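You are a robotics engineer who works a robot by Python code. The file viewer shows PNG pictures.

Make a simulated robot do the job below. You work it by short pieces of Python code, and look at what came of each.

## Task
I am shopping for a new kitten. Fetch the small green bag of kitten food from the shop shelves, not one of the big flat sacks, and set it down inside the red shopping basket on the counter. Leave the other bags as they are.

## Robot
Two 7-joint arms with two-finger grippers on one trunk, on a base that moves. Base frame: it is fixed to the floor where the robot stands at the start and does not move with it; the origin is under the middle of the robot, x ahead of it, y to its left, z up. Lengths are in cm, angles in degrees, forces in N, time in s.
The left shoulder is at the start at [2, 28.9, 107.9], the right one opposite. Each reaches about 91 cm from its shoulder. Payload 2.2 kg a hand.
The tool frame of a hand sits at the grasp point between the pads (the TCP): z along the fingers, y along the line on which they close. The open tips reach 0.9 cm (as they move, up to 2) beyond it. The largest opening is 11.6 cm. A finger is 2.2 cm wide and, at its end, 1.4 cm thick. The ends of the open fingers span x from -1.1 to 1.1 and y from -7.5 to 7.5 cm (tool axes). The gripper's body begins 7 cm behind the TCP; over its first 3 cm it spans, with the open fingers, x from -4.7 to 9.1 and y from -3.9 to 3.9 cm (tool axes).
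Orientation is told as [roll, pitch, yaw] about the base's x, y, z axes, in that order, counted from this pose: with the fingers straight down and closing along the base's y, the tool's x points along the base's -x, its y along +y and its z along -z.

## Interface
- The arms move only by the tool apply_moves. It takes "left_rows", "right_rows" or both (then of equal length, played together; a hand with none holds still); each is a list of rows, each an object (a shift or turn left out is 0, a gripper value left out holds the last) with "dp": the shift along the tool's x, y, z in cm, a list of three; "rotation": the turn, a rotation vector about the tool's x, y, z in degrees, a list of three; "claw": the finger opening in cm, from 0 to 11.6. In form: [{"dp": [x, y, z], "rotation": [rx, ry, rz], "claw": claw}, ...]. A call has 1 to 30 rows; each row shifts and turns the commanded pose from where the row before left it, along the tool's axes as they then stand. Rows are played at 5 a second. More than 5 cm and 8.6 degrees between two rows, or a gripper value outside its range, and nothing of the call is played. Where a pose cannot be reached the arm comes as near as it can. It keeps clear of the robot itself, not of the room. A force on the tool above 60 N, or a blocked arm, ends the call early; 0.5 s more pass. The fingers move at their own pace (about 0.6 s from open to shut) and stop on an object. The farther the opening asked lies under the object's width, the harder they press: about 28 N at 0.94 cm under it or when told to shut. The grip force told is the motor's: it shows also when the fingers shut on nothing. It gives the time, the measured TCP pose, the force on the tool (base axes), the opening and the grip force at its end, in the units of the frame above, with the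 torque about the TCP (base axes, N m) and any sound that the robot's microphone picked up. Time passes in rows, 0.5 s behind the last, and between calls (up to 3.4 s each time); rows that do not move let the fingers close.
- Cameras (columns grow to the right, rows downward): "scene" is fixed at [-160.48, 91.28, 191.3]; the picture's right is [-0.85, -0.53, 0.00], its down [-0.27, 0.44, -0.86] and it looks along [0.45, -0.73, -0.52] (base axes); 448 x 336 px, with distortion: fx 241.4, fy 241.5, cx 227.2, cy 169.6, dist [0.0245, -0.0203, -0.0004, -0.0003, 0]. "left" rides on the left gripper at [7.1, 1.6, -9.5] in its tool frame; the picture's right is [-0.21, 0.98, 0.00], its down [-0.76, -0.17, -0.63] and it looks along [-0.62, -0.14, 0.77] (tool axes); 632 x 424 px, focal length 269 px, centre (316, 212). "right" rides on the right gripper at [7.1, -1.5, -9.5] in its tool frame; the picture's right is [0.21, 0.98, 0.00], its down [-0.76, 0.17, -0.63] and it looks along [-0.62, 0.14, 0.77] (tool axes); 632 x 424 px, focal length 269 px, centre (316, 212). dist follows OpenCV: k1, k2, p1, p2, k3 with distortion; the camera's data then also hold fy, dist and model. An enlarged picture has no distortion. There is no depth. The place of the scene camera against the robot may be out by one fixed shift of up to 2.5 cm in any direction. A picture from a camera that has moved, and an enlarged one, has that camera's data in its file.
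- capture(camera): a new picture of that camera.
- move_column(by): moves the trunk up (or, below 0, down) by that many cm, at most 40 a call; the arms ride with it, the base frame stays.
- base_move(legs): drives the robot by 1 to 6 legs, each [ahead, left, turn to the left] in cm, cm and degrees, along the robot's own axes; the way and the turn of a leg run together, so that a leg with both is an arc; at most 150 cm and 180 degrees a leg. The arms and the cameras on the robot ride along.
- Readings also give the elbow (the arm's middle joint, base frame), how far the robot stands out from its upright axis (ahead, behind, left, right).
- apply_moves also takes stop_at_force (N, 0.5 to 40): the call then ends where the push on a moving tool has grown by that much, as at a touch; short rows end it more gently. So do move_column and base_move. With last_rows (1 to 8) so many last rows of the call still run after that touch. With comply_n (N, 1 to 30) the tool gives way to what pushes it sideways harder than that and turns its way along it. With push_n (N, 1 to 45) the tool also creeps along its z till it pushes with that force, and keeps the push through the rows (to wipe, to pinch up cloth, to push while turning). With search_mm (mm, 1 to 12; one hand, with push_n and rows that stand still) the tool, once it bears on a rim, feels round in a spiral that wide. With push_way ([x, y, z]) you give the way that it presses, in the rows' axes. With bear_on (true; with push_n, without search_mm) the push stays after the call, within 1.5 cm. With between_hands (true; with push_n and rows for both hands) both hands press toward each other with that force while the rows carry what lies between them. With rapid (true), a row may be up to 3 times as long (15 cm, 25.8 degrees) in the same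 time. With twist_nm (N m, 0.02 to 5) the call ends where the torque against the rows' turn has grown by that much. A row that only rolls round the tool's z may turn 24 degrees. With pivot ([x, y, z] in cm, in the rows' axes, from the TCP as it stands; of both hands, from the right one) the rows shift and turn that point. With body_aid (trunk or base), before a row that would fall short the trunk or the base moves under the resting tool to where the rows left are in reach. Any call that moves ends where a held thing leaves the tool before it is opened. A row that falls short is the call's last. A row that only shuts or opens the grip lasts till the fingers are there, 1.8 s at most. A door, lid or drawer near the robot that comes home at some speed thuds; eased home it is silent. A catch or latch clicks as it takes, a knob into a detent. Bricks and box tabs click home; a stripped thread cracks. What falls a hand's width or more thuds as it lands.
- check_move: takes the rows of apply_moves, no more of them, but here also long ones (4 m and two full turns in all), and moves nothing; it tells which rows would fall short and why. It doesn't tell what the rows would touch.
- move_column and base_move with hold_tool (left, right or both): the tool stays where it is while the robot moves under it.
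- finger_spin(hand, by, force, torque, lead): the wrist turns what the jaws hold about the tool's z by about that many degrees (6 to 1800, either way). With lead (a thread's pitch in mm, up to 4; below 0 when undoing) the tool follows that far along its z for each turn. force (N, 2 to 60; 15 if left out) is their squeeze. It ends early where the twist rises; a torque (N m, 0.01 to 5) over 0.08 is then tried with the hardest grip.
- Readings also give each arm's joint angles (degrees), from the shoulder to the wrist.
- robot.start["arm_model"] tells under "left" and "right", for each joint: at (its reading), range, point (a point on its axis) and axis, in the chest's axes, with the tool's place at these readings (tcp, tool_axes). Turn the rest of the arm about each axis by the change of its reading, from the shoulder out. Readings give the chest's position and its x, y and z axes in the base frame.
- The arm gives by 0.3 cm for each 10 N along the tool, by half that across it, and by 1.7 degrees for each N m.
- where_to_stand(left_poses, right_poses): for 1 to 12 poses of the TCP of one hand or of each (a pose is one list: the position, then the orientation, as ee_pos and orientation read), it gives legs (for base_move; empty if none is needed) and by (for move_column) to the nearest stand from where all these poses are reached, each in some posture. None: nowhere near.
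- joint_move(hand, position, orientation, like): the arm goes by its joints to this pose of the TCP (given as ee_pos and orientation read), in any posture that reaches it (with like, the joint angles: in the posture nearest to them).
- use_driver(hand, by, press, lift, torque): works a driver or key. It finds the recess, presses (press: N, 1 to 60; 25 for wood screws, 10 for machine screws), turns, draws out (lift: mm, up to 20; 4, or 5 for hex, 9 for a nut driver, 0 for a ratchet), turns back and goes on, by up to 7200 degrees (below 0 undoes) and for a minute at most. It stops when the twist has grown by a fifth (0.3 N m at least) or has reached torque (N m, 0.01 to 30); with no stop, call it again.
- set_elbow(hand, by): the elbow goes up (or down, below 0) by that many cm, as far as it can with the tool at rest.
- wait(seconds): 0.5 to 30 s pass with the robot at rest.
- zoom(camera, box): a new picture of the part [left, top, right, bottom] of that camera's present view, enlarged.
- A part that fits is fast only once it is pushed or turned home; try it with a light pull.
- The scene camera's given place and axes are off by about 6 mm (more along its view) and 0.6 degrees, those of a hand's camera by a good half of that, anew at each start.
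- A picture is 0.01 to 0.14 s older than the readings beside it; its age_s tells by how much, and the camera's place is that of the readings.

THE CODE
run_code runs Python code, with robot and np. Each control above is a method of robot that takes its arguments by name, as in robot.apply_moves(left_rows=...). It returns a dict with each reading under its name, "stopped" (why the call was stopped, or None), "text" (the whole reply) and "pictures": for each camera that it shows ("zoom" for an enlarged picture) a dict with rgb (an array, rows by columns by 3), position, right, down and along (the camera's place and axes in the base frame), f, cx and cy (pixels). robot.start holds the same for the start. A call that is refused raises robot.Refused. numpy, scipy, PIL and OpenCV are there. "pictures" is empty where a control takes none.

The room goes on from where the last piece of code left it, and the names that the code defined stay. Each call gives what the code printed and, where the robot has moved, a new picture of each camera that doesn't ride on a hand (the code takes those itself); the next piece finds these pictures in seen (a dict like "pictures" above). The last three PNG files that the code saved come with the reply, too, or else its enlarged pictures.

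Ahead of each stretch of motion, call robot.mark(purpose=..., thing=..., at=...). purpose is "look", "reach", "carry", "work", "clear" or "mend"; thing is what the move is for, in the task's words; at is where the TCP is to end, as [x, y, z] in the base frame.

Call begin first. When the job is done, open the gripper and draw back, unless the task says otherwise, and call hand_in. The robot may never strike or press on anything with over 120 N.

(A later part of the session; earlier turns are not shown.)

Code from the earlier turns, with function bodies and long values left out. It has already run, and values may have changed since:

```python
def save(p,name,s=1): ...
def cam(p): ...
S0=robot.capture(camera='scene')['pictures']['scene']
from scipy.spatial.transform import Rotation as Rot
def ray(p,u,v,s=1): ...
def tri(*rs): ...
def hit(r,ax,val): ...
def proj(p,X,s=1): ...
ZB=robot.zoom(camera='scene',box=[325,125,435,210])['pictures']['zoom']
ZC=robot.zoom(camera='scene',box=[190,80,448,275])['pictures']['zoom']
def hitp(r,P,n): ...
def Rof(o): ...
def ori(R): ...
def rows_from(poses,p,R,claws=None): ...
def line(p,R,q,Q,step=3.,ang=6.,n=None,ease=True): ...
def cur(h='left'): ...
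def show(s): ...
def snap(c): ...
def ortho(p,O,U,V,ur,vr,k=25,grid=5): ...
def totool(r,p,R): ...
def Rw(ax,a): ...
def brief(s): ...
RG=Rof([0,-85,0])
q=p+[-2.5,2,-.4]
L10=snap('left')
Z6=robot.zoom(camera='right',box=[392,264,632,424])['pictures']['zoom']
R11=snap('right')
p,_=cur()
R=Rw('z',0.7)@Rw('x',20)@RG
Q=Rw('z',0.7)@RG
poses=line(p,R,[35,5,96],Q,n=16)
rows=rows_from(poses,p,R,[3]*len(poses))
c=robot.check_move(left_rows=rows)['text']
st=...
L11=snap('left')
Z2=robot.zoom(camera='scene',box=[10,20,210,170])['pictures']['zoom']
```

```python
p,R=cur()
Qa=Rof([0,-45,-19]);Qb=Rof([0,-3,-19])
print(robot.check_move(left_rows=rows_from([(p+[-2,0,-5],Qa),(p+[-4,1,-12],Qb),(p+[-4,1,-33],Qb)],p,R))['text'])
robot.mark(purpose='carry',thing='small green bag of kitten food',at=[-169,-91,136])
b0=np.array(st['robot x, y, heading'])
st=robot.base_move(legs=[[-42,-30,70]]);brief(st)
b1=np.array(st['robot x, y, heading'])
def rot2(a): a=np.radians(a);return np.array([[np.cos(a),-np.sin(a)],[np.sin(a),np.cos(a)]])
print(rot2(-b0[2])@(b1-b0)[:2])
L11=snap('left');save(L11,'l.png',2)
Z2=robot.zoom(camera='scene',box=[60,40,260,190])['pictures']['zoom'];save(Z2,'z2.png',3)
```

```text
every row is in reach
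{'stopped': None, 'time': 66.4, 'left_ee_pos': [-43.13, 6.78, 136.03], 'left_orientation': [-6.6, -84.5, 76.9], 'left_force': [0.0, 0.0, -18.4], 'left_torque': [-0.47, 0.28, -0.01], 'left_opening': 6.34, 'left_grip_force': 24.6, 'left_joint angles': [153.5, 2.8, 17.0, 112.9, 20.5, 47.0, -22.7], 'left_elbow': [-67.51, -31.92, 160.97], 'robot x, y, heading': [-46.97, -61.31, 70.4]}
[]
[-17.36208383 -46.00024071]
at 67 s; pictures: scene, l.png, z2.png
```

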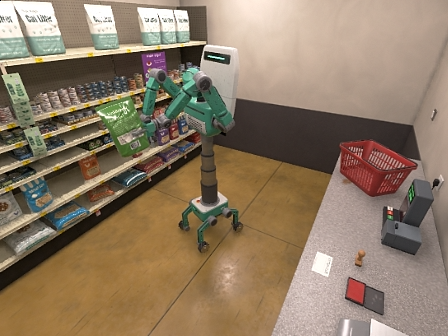

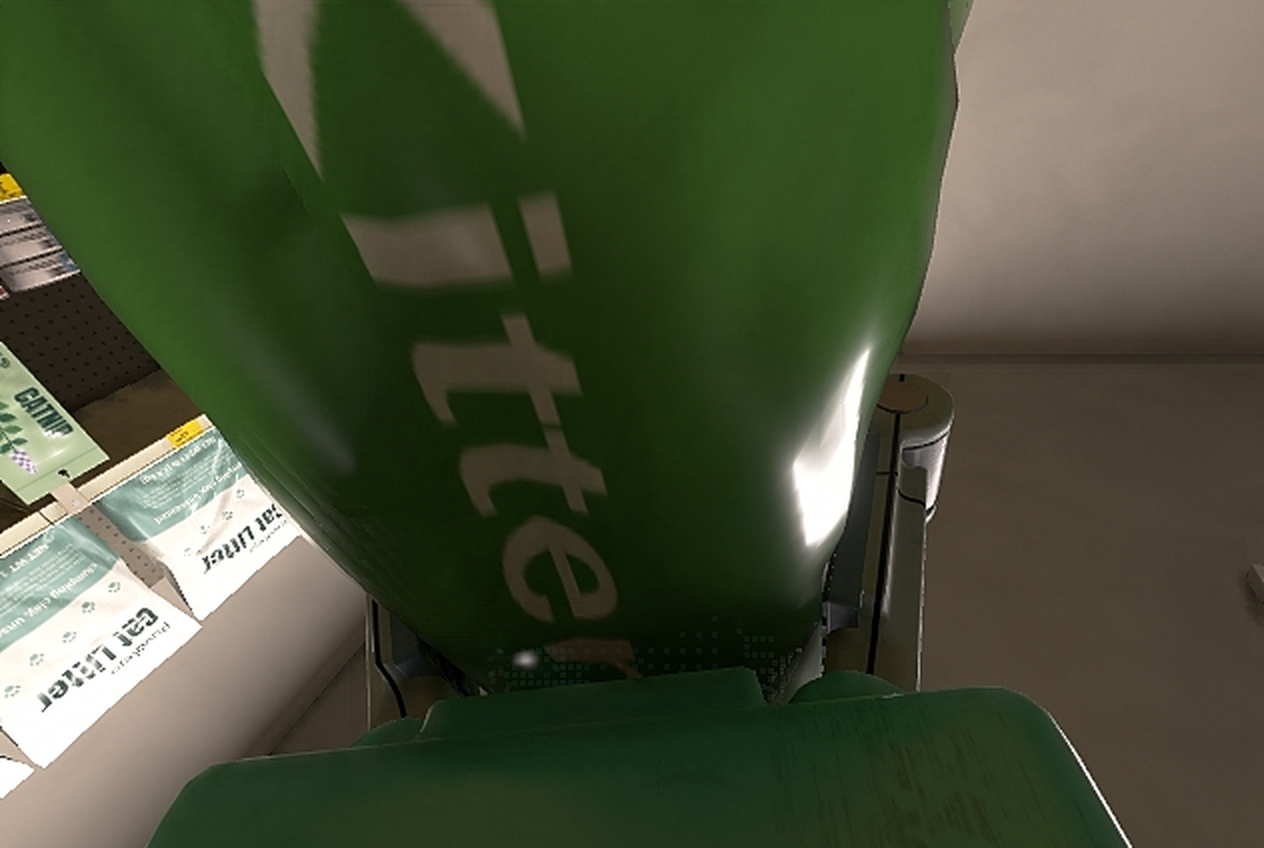

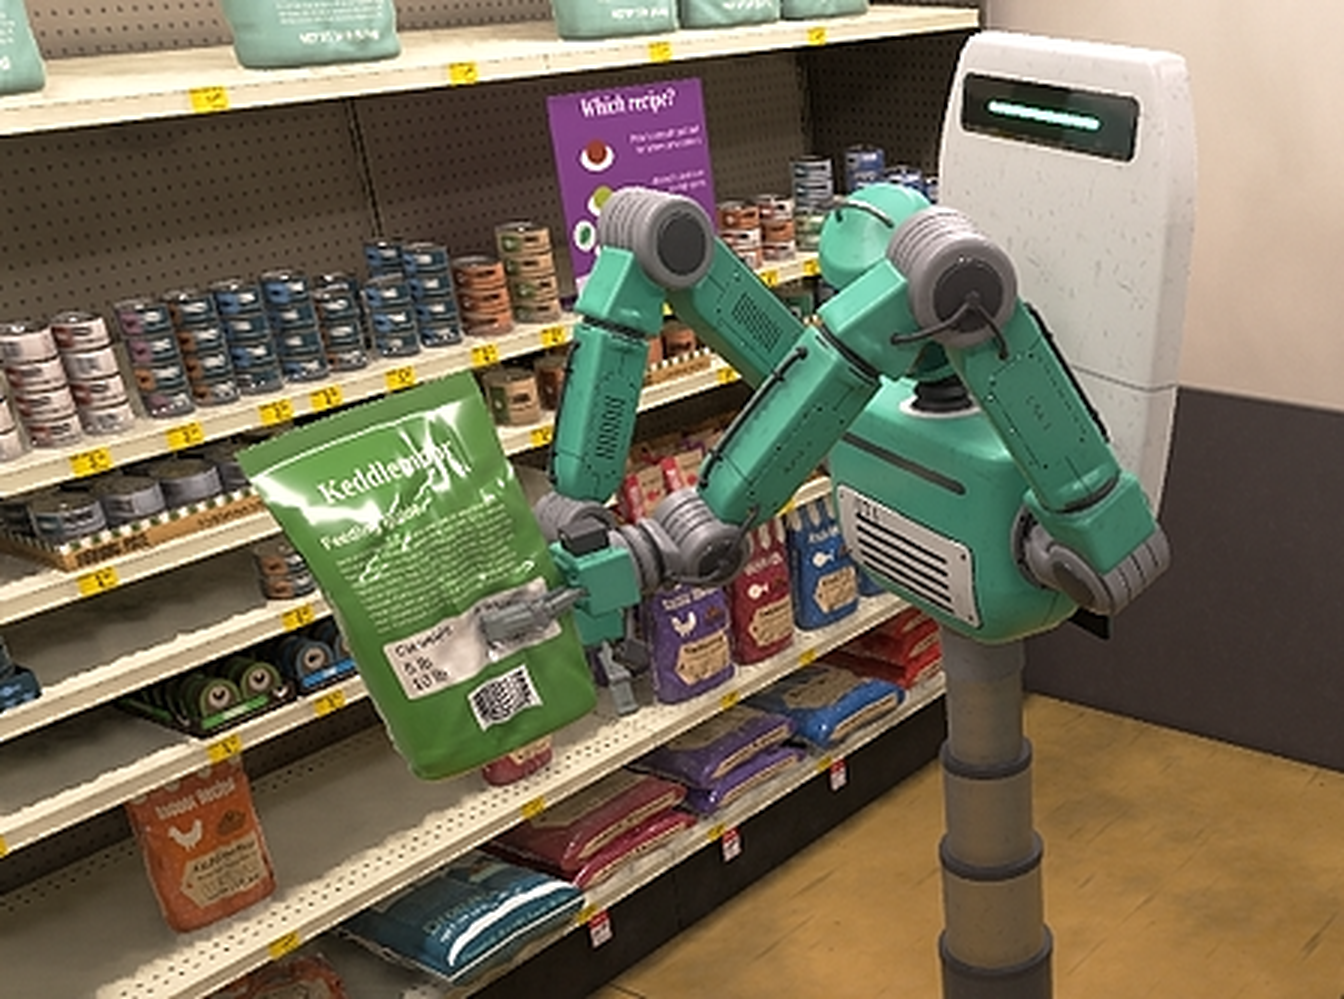

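```python
p,R=cur()
print('tcp px',proj(Z2,p+R@[0,4.3,1.9],3),'(seen ~ 487,632)')
outline=[hit(totool(ray(Z2,*uv,3),p,R),1,y) for uv,y in [((236,452),-1.5),((472,372),-1.5),((598,700),0),((415,775),0),((330,605),0),((545,540),0),((500,762),2)]]
print(np.array(outline))
def leg_to(b,t):
    th=(t[2]-b[2]+180)%360-180;d=rot2(-b[2]-th/2)@(np.array(t[:2])-b[:2]);h=np.radians(th)/2
    k=1 if abs(h)<1e-6 else h/np.sin(h);return [float(d[0]*k),float(d[1]*k),float(th)]
leg=leg_to(b1,[-100.5,-101,155]);print(leg)
b=b1.astype(float).copy()
for i in range(10):
    b[:2]+=rot2(b[2]+leg[2]/20)@np.array(leg[:2])/10;b[2]+=leg[2]/10;print(b.round(),(b[:2]+rot2(b[2])@[82,20]).round(),(b[:2]+rot2(b[2])@[43,-21]).round())
robot.mark(purpose='carry',thing='small green bag of kitten food',at=[-168,-91,136])
st=robot.base_move(legs=[leg]);brief(st)
L12=snap('left');save(L12,'l.png',2)
R12=snap('right');save(R12,'r.png',2)
Z7=robot.zoom(camera='scene',box=[280,85,448,211])['pictures']['zoom'];save(Z7,'z7.png',3)
```

```text
tcp px [490.21642325 640.44009423] (seen ~ 487,632)
[[-19.   -1.5  14.5]
 [-20.4  -1.5  -4.8]
 [ 11.1   0.   -6.9]
 [ 11.7   0.   10.7]
 [ -5.6   0.   12.3]
 [ -5.3   0.   -6.3]
 [ 12.4   2.    3.8]]
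[-17.505426014429265, 70.97401567952622, 84.60000000000002]
[-54. -61.  79.] [-58.  23.] [-25. -23.]
[-62. -62.  87.] [-78.  21.] [-39. -20.]
[-69. -64.  96.] [-97.  16.] [-52. -19.]
[-75. -67. 104.] [-115.    8.] [-65. -20.]
[-81. -71. 113.] [-132.   -3.] [-79. -23.]
[-87. -76. 121.] [-147.  -16.] [-91. -28.]
[-92. -81. 130.] [-159.  -31.] [-103.  -35.]
[-96. -87. 138.] [-170.  -47.] [-114.  -43.]
[-99. -94. 147.] [-178.  -65.] [-123.  -53.]
[-101. -101.  155.] [-183.  -85.] [-131.  -64.]
{'stopped': None, 'time': 70.8, 'left_ee_pos': [-166.98, -93.43, 135.92], 'left_orientation': [-13.0, -84.0, 169.3], 'left_force': [-0.4, -0.8, -17.6], 'left_torque': [-0.26, -0.54, 0.02], 'left_opening': 6.32, 'left_grip_force': 23.4, 'left_joint angles': [153.6, 2.2, 17.4, 112.6, 21.6, 46.4, -22.7], 'left_elbow': [-129.78, -119.65, 160.93], 'robot x, y, heading': [-98.64, -101.52, 156.4]}
[]
at 72 s; pictures: scene, l.png, r.png, z7.png
```

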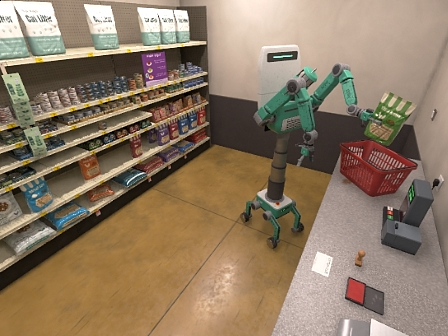

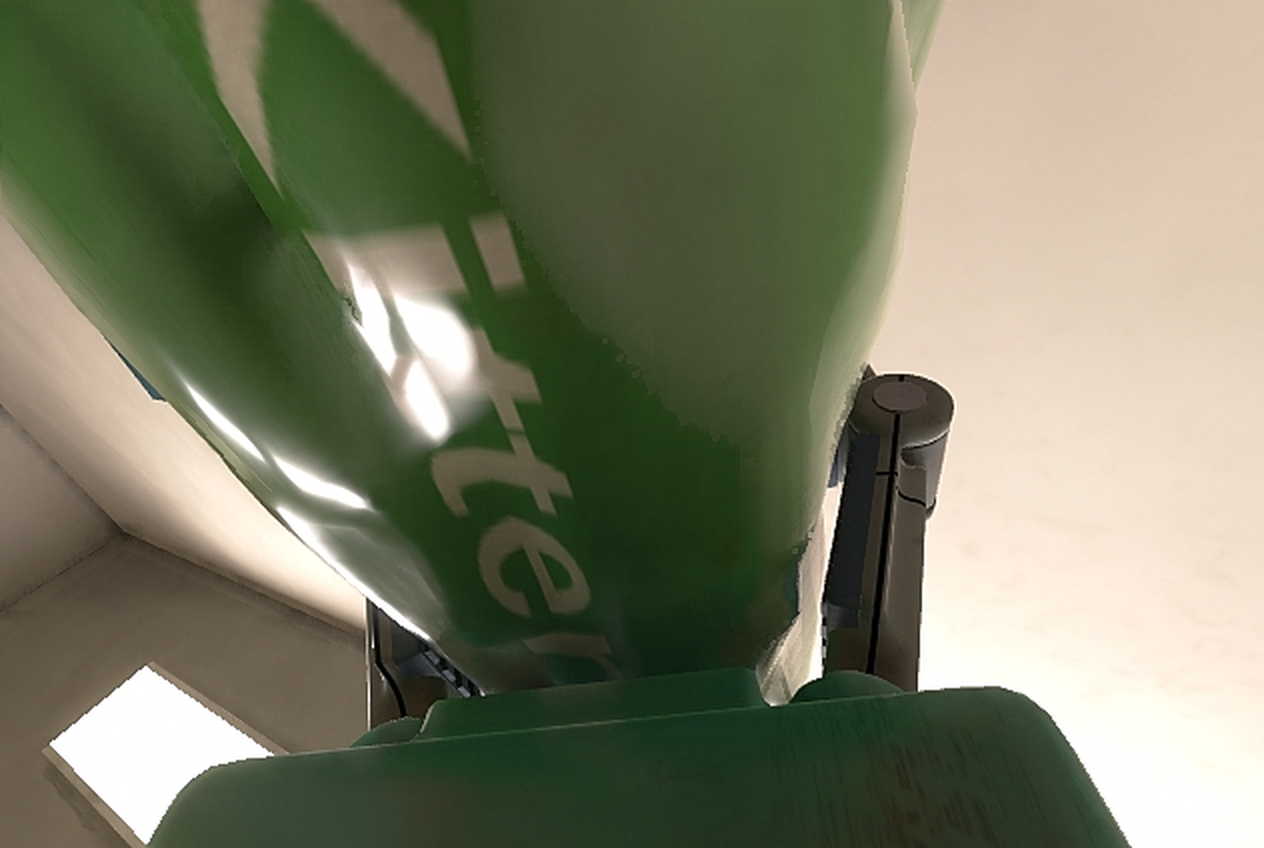

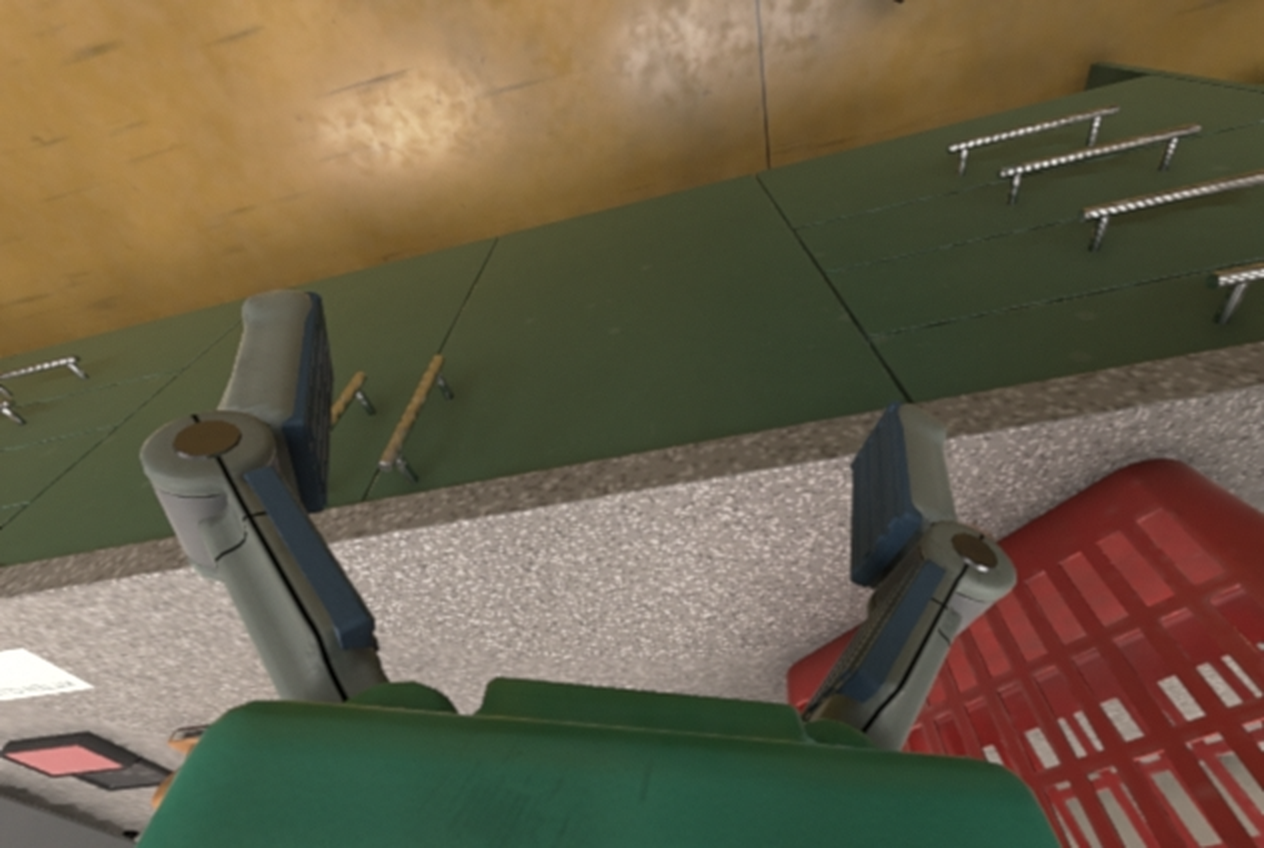

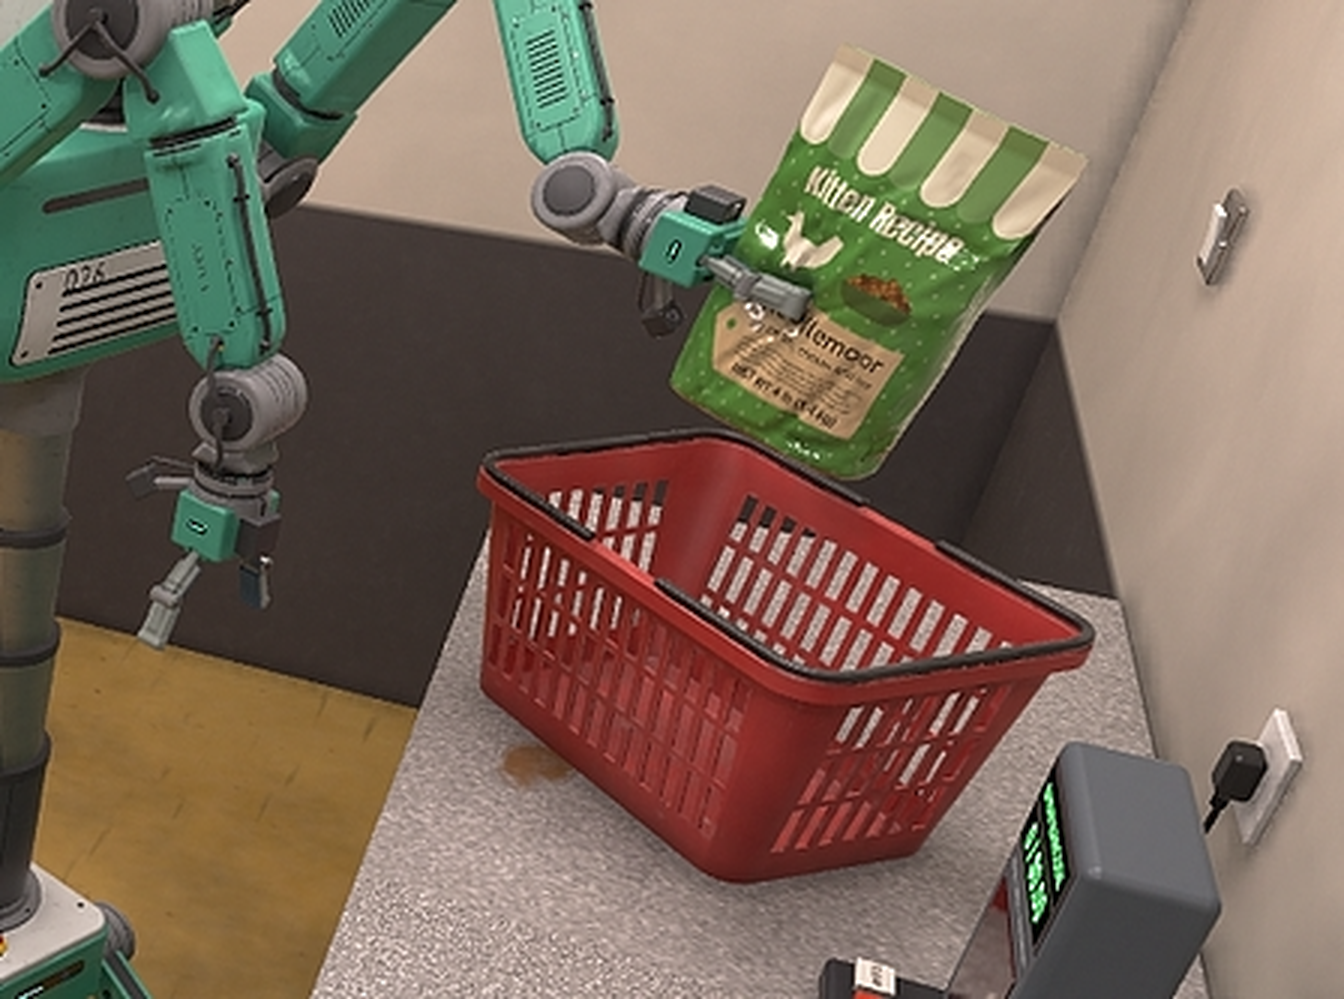

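```python
Z8=robot.zoom(camera='right',box=[380,215,632,424])['pictures']['zoom'];save(Z8,'z8.png',2)
Z9=robot.zoom(camera='scene',box=[332,142,407,198])['pictures']['zoom'];save(Z9,'z9.png',3)
print(cam(R12))
print('paper',tri(ray(R12,22,649,2),ray(ZC,663,877,3)),tri(ray(R12,92,686,2),ray(ZC,742,906,3)))
print('slot',tri(ray(R12,1150,514,2),ray(ZB,219,516,3)))
for H in (88,90,92,94):
    print(H,'R',[hit(ray(R12,*uv,2),2,H)[:2].tolist() for uv in [(400,530),(1200,394),(1110,474),(800,662),(1255,506)]])
    print(H,'S',[hit(ray(ZB,*uv,3),2,H)[:2].tolist() for uv in [(5,870),(110,585),(215,565),(540,828),(620,838),(835,800)]])
p,R=cur();pr,Rr=cur('right')
print('left tip',proj(Z7,p+R@[0,-4.3,1.9],3),'seen (808,305)')
print('right tips',proj(Z7,pr+Rr@[0,-6.6,.9],3),proj(Z7,pr+Rr@[0,6.6,.9],3),'seen (152,641) (256,602)')
```

```text
{'position': array([-122.43,  -66.69,  115.86]), 'right': array([-1.983e-01, -9.802e-01, -9.000e-04]), 'down': array([-0.761 ,  0.1534,  0.6304]), 'along': array([-0.6177,  0.1257, -0.7763]), 'f': 268.9, 'cx': 316.0, 'cy': 212.0, 'age_s': 0.066}
paper (array([-155.5,   -5.1,   91.6]), [0.48, 0.48]) (array([-162.8,   -5.5,   91.6]), [0.32, 0.32])
slot (array([-150.9,  -90.8,   95.5]), [0.05, 0.05])
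88 R [[-151.5, -41.9], [-149.3, -98.1], [-155.9, -95.0], [-179.2, -72.9], [-161.8, -107.0]]
88 S [[-146.9, -55.7], [-145.5, -91.5], [-151.1, -98.0], [-173.1, -76.7], [-177.2, -78.1], [-187.9, -89.2]]
90 R [[-149.4, -43.7], [-147.4, -95.9], [-153.5, -93.0], [-175.1, -72.5], [-158.9, -104.1]]
90 S [[-147.1, -52.9], [-145.8, -88.0], [-151.3, -94.3], [-172.8, -73.4], [-176.9, -74.8], [-187.4, -85.7]]
92 R [[-147.4, -45.5], [-145.4, -93.6], [-151.1, -90.9], [-171.1, -72.0], [-156.1, -101.2]]
92 S [[-147.4, -50.0], [-146.1, -84.4], [-151.4, -90.7], [-172.6, -70.2], [-176.5, -71.5], [-186.9, -82.2]]
94 R [[-145.3, -47.3], [-143.5, -91.4], [-148.7, -88.9], [-167.0, -71.6], [-153.3, -98.3]]
94 S [[-147.7, -47.2], [-146.4, -80.9], [-151.6, -87.0], [-172.3, -66.9], [-176.2, -68.3], [-186.4, -78.7]]
left tip [817.80339593 305.50079932] seen (808,305)
right tips [164.54213416 647.95628742] [262.57299356 607.23853697] seen (152,641) (256,602)
at 72 s; pictures: z8.png, z9.png
```

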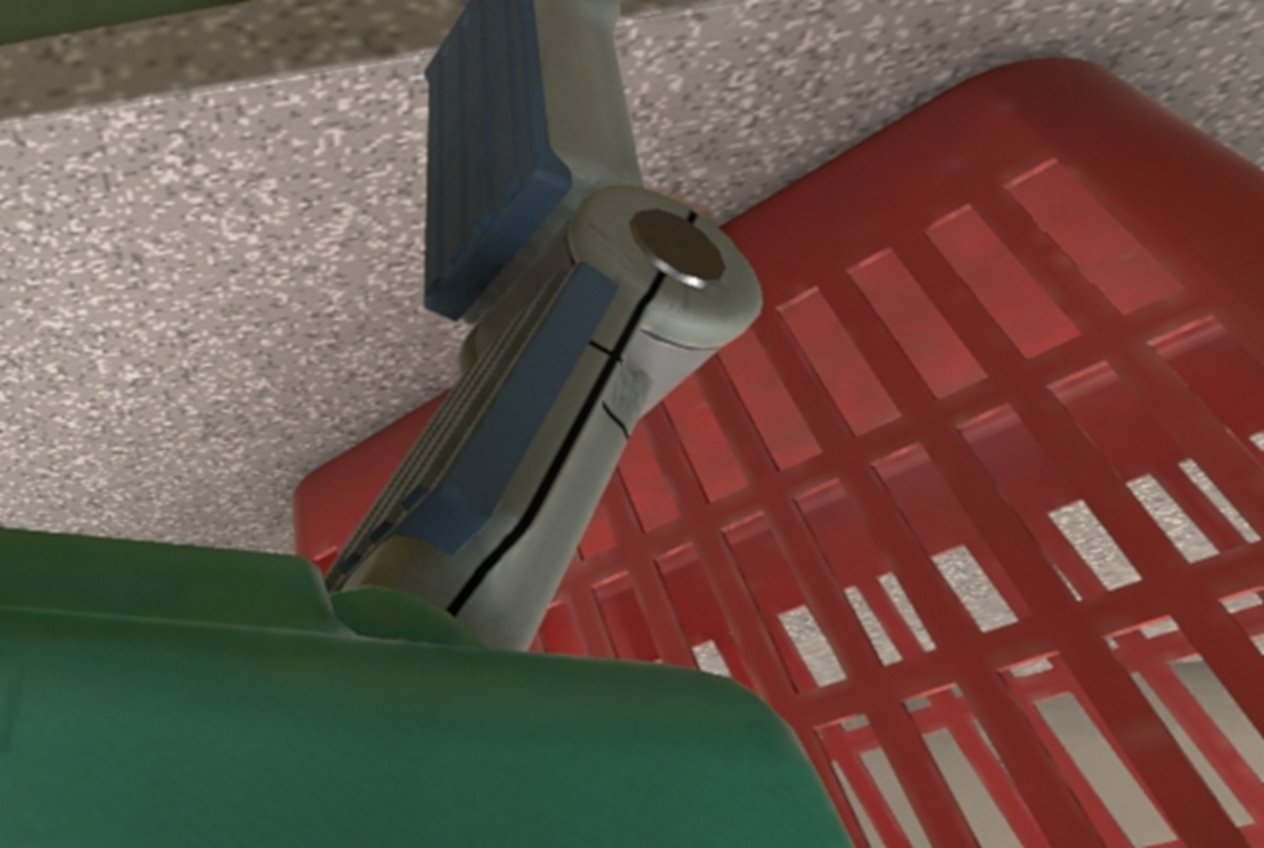

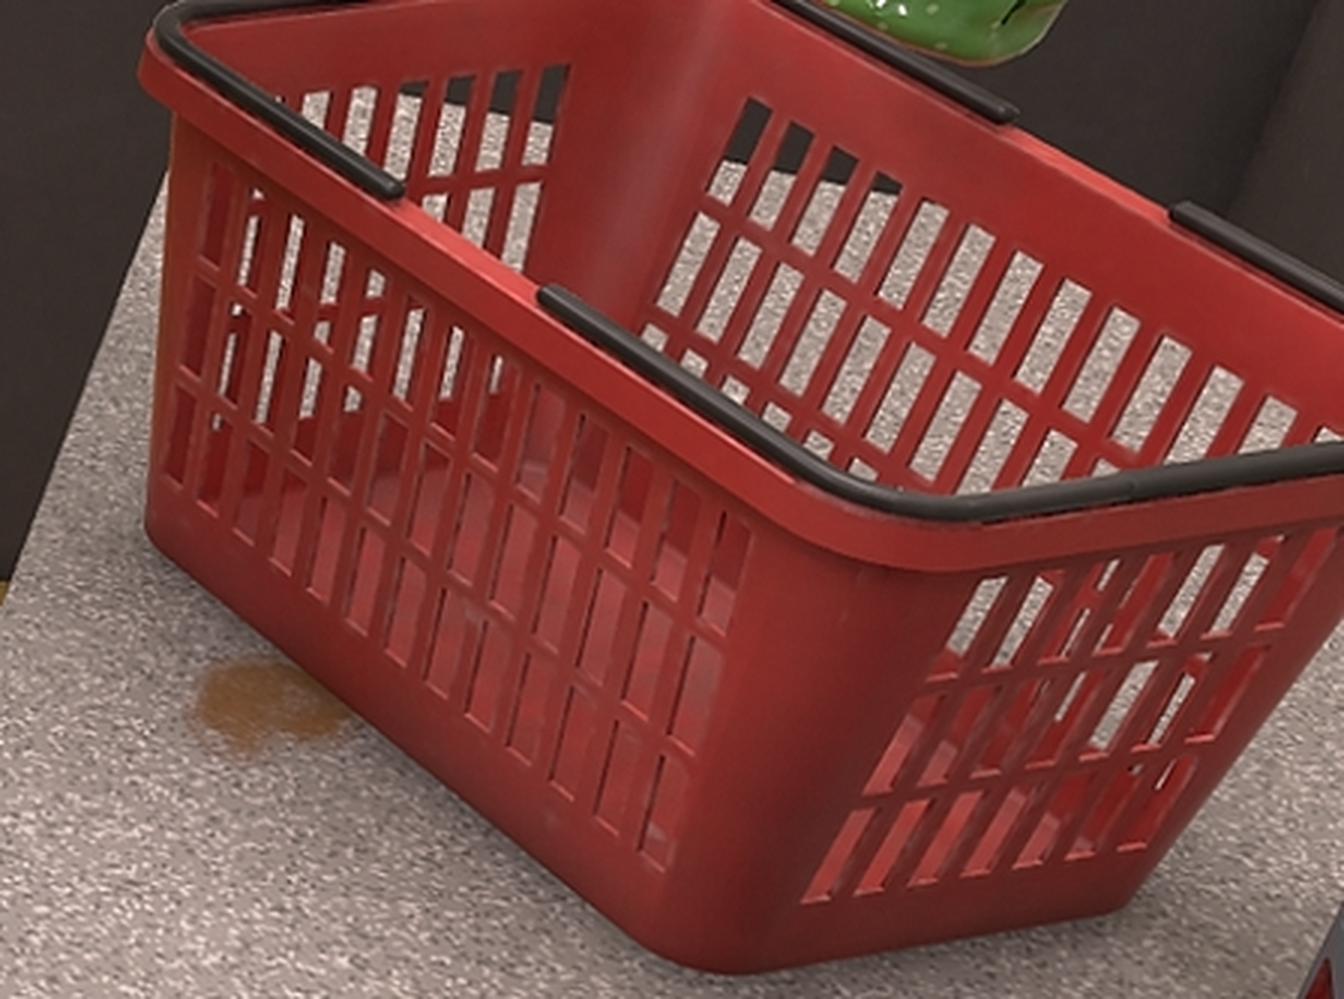

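```python
from scipy.optimize import least_squares
off=0.8*S0['right']+0.35*S0['down']
def sray(p,u,v,s): o,d=ray(p,u,v,s);return o+off,d
# side: 0 +u(far),1 -u(near),2 +v(left),3 -v(right)
obs=[(sray(ZB,215,565,3),0,3),(sray(ZB,530,822,3),0,3),(sray(ZB,630,837,3),0,0),(sray(ZB,825,801,3),0,0),
(ray(R12,1100,480,2),0,3),(ray(R12,810,657,2),0,3),(ray(R12,1255,506,2),0,1),(ray(R12,1205,474,2),0,1),
(sray(ZB,260,258,3),1,3),(sray(ZB,600,482,3),1,3),(sray(ZB,800,527,3),1,0),(sray(ZB,1030,494,3),1,0),(sray(ZB,650,207,3),1,2),(sray(ZB,1020,407,3),1,2),(sray(ZB,280,198,3),1,1),(sray(ZB,490,177,3),1,1)]
def res(x):
    cx,cy,a,H,h,l0,w0,l1,w1=x;out=[]
    for (o,d),top,side in obs:
        X=o+d*(H+top*h-o[2])/d[2];u,v=rot2(-a)@(X[:2]-[cx,cy]);l,w=(l1,w1) if top else (l0,w0)
        out.append([u-l,-u-l,v-w,-v-w][side])
    out.append((H-91.3)*2);out.append(.3*((l1-l0)-(w1-w0)))
    return out
f=least_squares(res,[-169,-91,136,91.3,23,16,10,21,14]);print(f.x.round(1),f.fun.round(1))
bx,by,ba,H,bh,l0,w0,l1,w1=f.x
BC=np.array([bx,by,H]);BR=Rw('z',ba)
p,R=cur();print('tcp in basket',BR.T@(p-BC))
for y in (-2,0,2):print([hit(totool(sray(Z7,*uv,3),p,R),1,y).tolist() for uv in [(843,43),(1089,157),(668,385),(865,480),(985,315)]])
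print('com',R.T@np.array(st['left_torque']))
```

```text
[-170.   -90.   135.8   91.3   22.9   17.5   11.3   21.    14.5] [ 0.   0.1  0.1 -0.1  0.2 -0.3  0.2 -0.2 -0.   0.  -0.1  0.1  0.  -0.
  0.2 -0.2  0.   0.1]
tcp in basket [-4.54702012  0.32766545 44.60887747]
[[-18.8, -2.0, -4.9], [-16.2, -2.0, 14.5], [12.0, -2.0, -6.6], [12.5, -2.0, 11.2], [-3.2, -2.0, 13.3]]
[[-18.3, 0.0, -5.7], [-15.7, 0.0, 13.9], [12.8, 0.0, -7.4], [13.4, 0.0, 10.6], [-2.5, 0.0, 12.7]]
[[-17.8, 2.0, -6.5], [-15.2, 2.0, 13.3], [13.6, 2.0, -8.2], [14.2, 2.0, 10.0], [-1.9, 2.0, 12.2]]
com [-0.03611528  0.59830267  0.01815497]
at 72 s; pictures: none, as the robot has not moved
```

```python
p,R=cur()
Q=BR@Rw('x',8)@Rof([0,-9,0])
def B(u,v,z): return BC+BR@np.array([u,v,z])
n=24;t=np.arange(1,n+1)/n
sm=lambda x:(lambda x:0.4*x+0.6*(0.5-0.5*np.cos(np.pi*x)))(np.clip(x,0,1))
s0=BR.T@(p-BC);rv=Rot.from_matrix(R.T@Q).as_rotvec()
poses=[]
for ti in t:
    a=sm(ti/0.72);zz=0.5-0.5*np.cos(np.pi*ti**1.5)
    poses.append((B(s0[0]+(-4-s0[0])*a,s0[1]+(-2.5-s0[1])*a,s0[2]+(17-s0[2])*zz),R@Rot.from_rotvec(rv*a).as_matrix()))
pts=np.array([[-20,-1.5,-5],[-18,0,14.5],[12,3,-7],[12,-4,-7],[12,4,11],[12,-3,11],[0,4,12.5],[0,-3,12.5],[9.1,2,-10],[0,6,-21],[0,-6,-21],[4,0,-21],[3,4,-12],[3,-4,-12]])
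mc=[]
for q,M in poses:
    X=(BR.T@((M@pts.T).T+q-BC).T).T;k=np.clip(X[:,2]/bh,0,1);ins=X[:,2]<bh+2
    c=np.minimum(l0+(l1-l0)*k-.5-abs(X[:,0]),w0+(w1-w0)*k-.5-abs(X[:,1]));mc.append((round(float(c[ins].min()),1) if ins.any() else 99,round(float(X[:,2].min()),1)))
print(mc)
rows=rows_from(poses,p,R);c=robot.check_move(left_rows=rows)['text'];print(c)
if 'every row' in c and min(m[0] for m in mc)>1:
    robot.mark(purpose='carry',thing='small green bag of kitten food',at=B(-4,-2.5,12.5).round(1).tolist())
    st=robot.apply_moves(left_rows=rows);brief(st)
    Z7=robot.zoom(camera='scene',box=[320,110,440,200])['pictures']['zoom'];save(Z7,'z7a.png',3)
    if st['stopped'] is None and st['left_force'][2]<-14:
        p,R=cur()
        st=robot.apply_moves(left_rows=rows_from(line(p,R,p+[0,0,-6],R,n=14,ease=False),p,R),stop_at_force=13);brief(st)
print(BR.T@(cur()[0]-BC))
L13=snap('left');save(L13,'l.png',2)
Z7=robot.zoom(camera='scene',box=[320,110,440,200])['pictures']['zoom'];save(Z7,'z7.png',3)
```

```text
[(99, 31.2), (99, 30.7), (99, 30.1), (99, 29.4), (99, 28.5), (99, 27.6), (99, 26.7), (99, 25.7), (11.8, 24.7), (9.8, 23.6), (10.0, 22.5), (10.1, 21.3), (9.0, 20.0), (7.8, 18.6), (3.3, 17.0), (3.3, 15.4), (3.2, 13.6), (3.0, 11.5), (2.7, 9.5), (2.4, 7.7), (2.2, 6.1), (2.0, 5.0), (1.9, 4.2), (1.8, 4.0)]
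every row is in reach
{'stopped': None, 'time': 77.8, 'left_ee_pos': [-165.49, -90.64, 108.35], 'left_orientation': [8.3, -9.0, 134.6], 'left_force': [0.1, 0.1, -18.6], 'left_torque': [-0.18, -0.19, -0.01], 'left_opening': 6.32, 'left_grip_force': 22.5, 'left_joint angles': [126.0, -14.9, 1.5, 73.8, 0.4, -40.7, -7.5], 'left_elbow': [-136.2, -105.82, 147.91], 'robot x, y, heading': [-98.63, -101.49, 156.4]}
[]
{'stopped': "stopped in row 14 (left hand): the force on the tool changed by as much as was asked; the commanded pose now lies on the row's line, as far along as the tool got", 'time': 82.0, 'left_ee_pos': [-165.31, -90.67, 103.74], 'left_orientation': [8.3, -8.1, 134.5], 'left_force': [-1.1, 1.2, -9.3], 'left_torque': [-0.37, -0.33, 0.0], 'left_opening': 6.32, 'left_grip_force': 23.1, 'left_joint angles': [120.8, -15.4, 0.6, 72.4, -0.1, -37.9, -6.8], 'left_elbow': [-137.55, -105.19, 145.04], 'robot x, y, heading': [-98.62, -101.49, 156.4]}
["stopped in row 14 (left hand): the force on the tool changed by as much as was asked; the commanded pose now lies on the row's line, as far along as the tool got"]
[-3.82069548 -2.81541465 12.42887747]
at 82 s; pictures: scene, z7a.png, l.png, z7.png
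```

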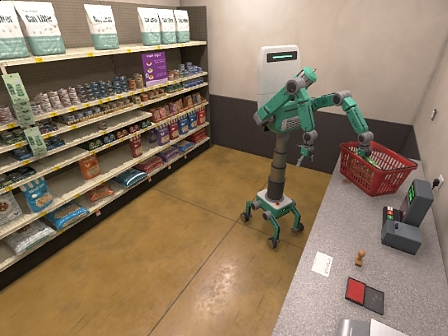

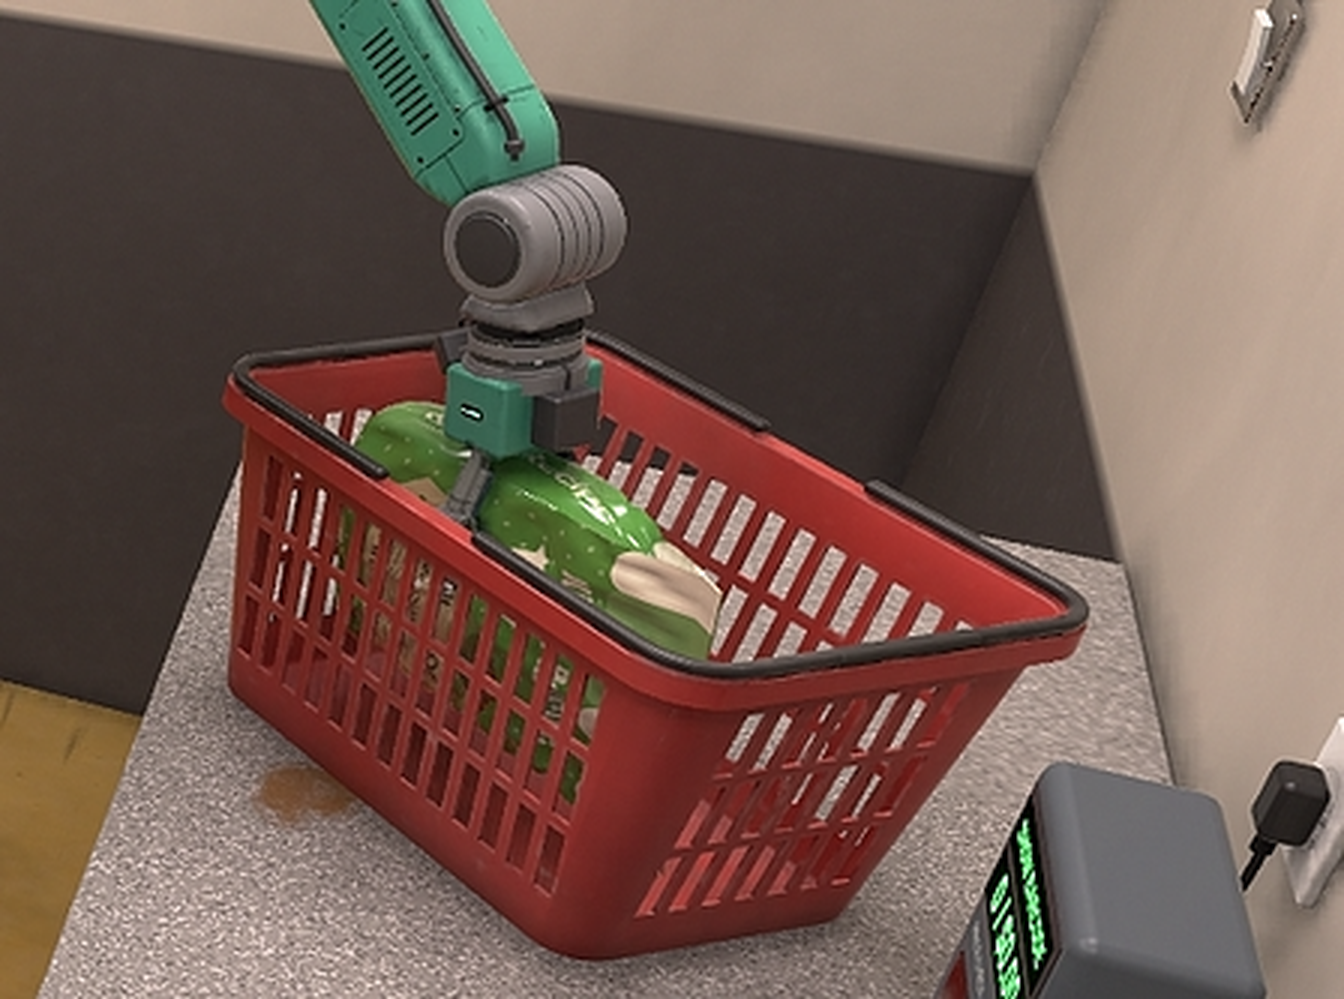

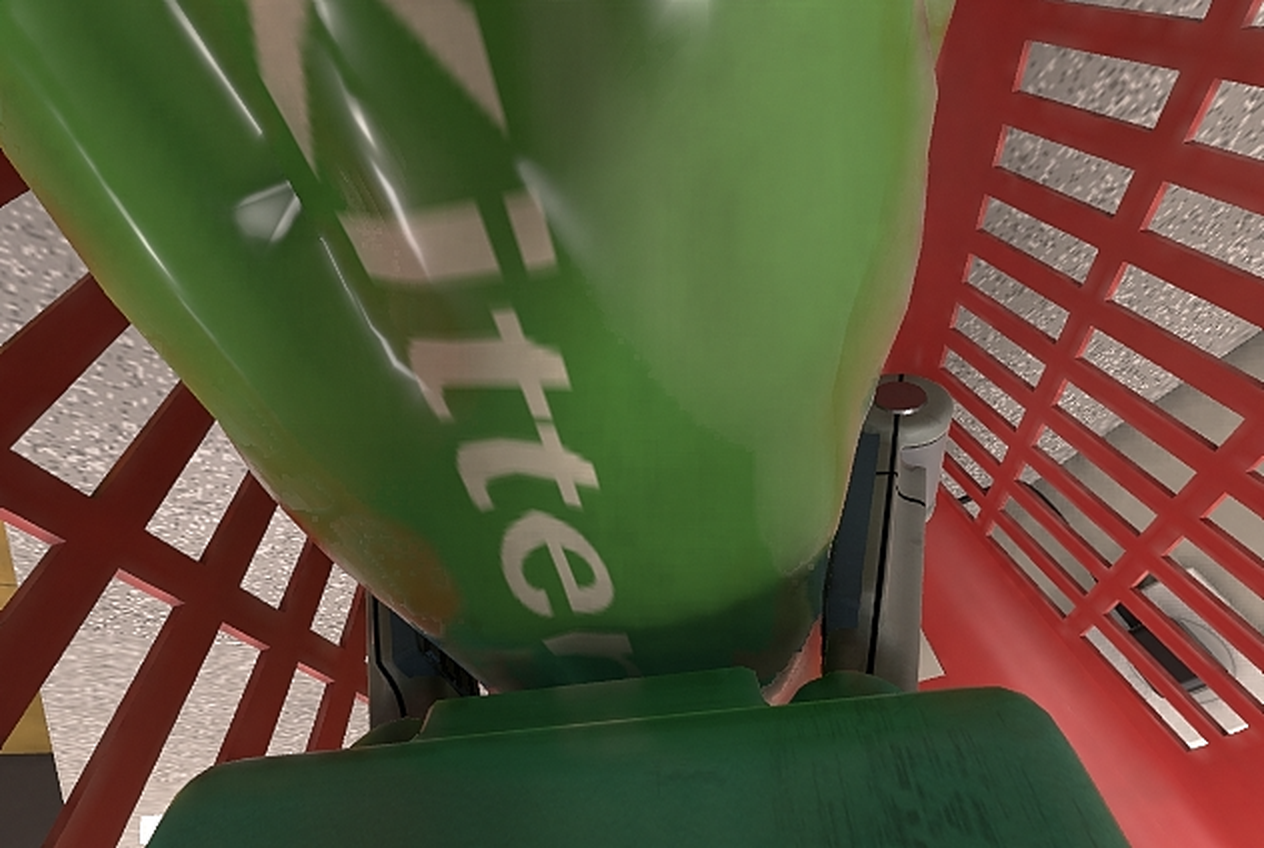

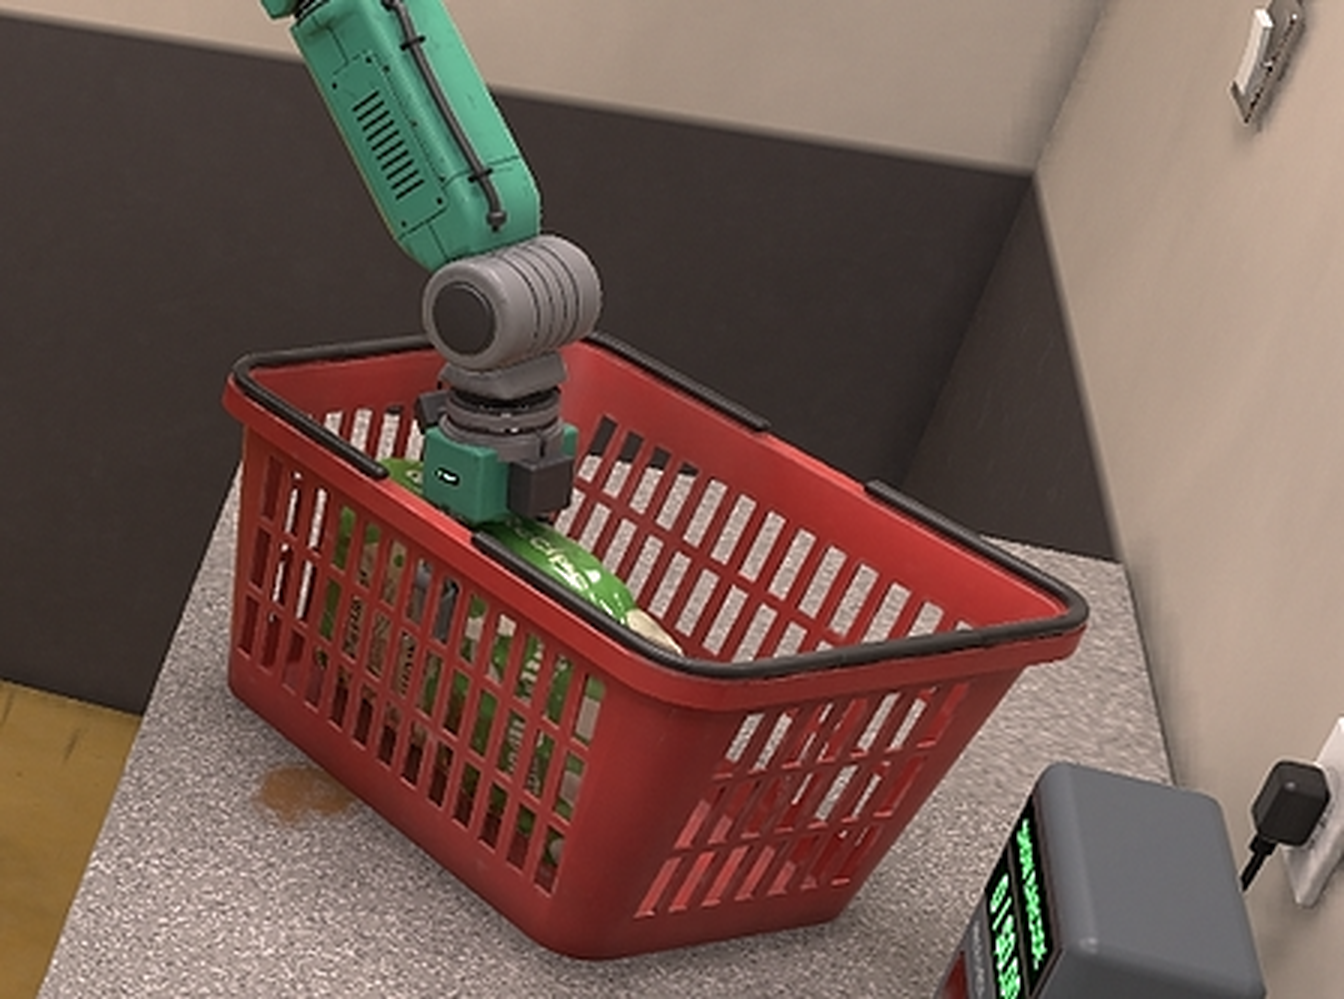

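```python
p,R=cur()
robot.mark(purpose='carry',thing='small green bag of kitten food',at=(p+[0,0,-.6]).round(1).tolist())
st=robot.apply_moves(left_rows=rows_from(line(p,R,p+[0,0,-.7],R,n=3,ease=False),p,R));brief(st)
if st['left_force'][2]>-6:
    p,R=cur()
    robot.mark(purpose='clear',thing='small green bag of kitten food',at=B(-16,-5,36).round(1).tolist())
    st=robot.apply_moves(left_rows=[{'claw':c} for c in (6.8,7.5,8.3,9.1,9.9,10.7,11.4)]);brief(st)
L13=snap('left');save(L13,'l.png',2)
Z7=robot.zoom(camera='scene',box=[320,110,440,200])['pictures']['zoom'];save(Z7,'z7.png',3)
```

```text
{'stopped': None, 'time': 83.0, 'left_ee_pos': [-165.2, -90.63, 103.37], 'left_orientation': [8.4, -8.1, 134.5], 'left_force': [-1.7, 1.8, -0.9], 'left_torque': [-0.43, -0.35, 0.0], 'left_opening': 6.32, 'left_grip_force': 22.9, 'left_joint angles': [120.2, -15.5, 0.4, 72.1, -0.1, -37.6, -6.7], 'left_elbow': [-137.64, -105.03, 144.7], 'robot x, y, heading': [-98.64, -101.48, 156.4]}
[]
{'stopped': None, 'time': 86.5, 'left_ee_pos': [-165.32, -90.73, 103.44], 'left_orientation': [8.0, -8.9, 134.5], 'left_force': [-0.5, 0.7, 1.0], 'left_mean force': [-0.32, 0.68, -1.26], 'left_torque': [0.02, -0.04, 0.06], 'left_opening': 11.26, 'left_grip_force': 0.1, 'left_joint angles': [120.6, -15.0, 0.8, 72.8, 0.0, -36.7, -7.0], 'left_elbow': [-137.75, -105.08, 145.04], 'robot x, y, heading': [-98.63, -101.49, 156.4]}
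['left_mean force: [-0.32, 0.68, -1.26]', 'right_mean force: [-0.19, -0.08, 0.08]']
at 87 s; pictures: scene, l.png, z7.png
```

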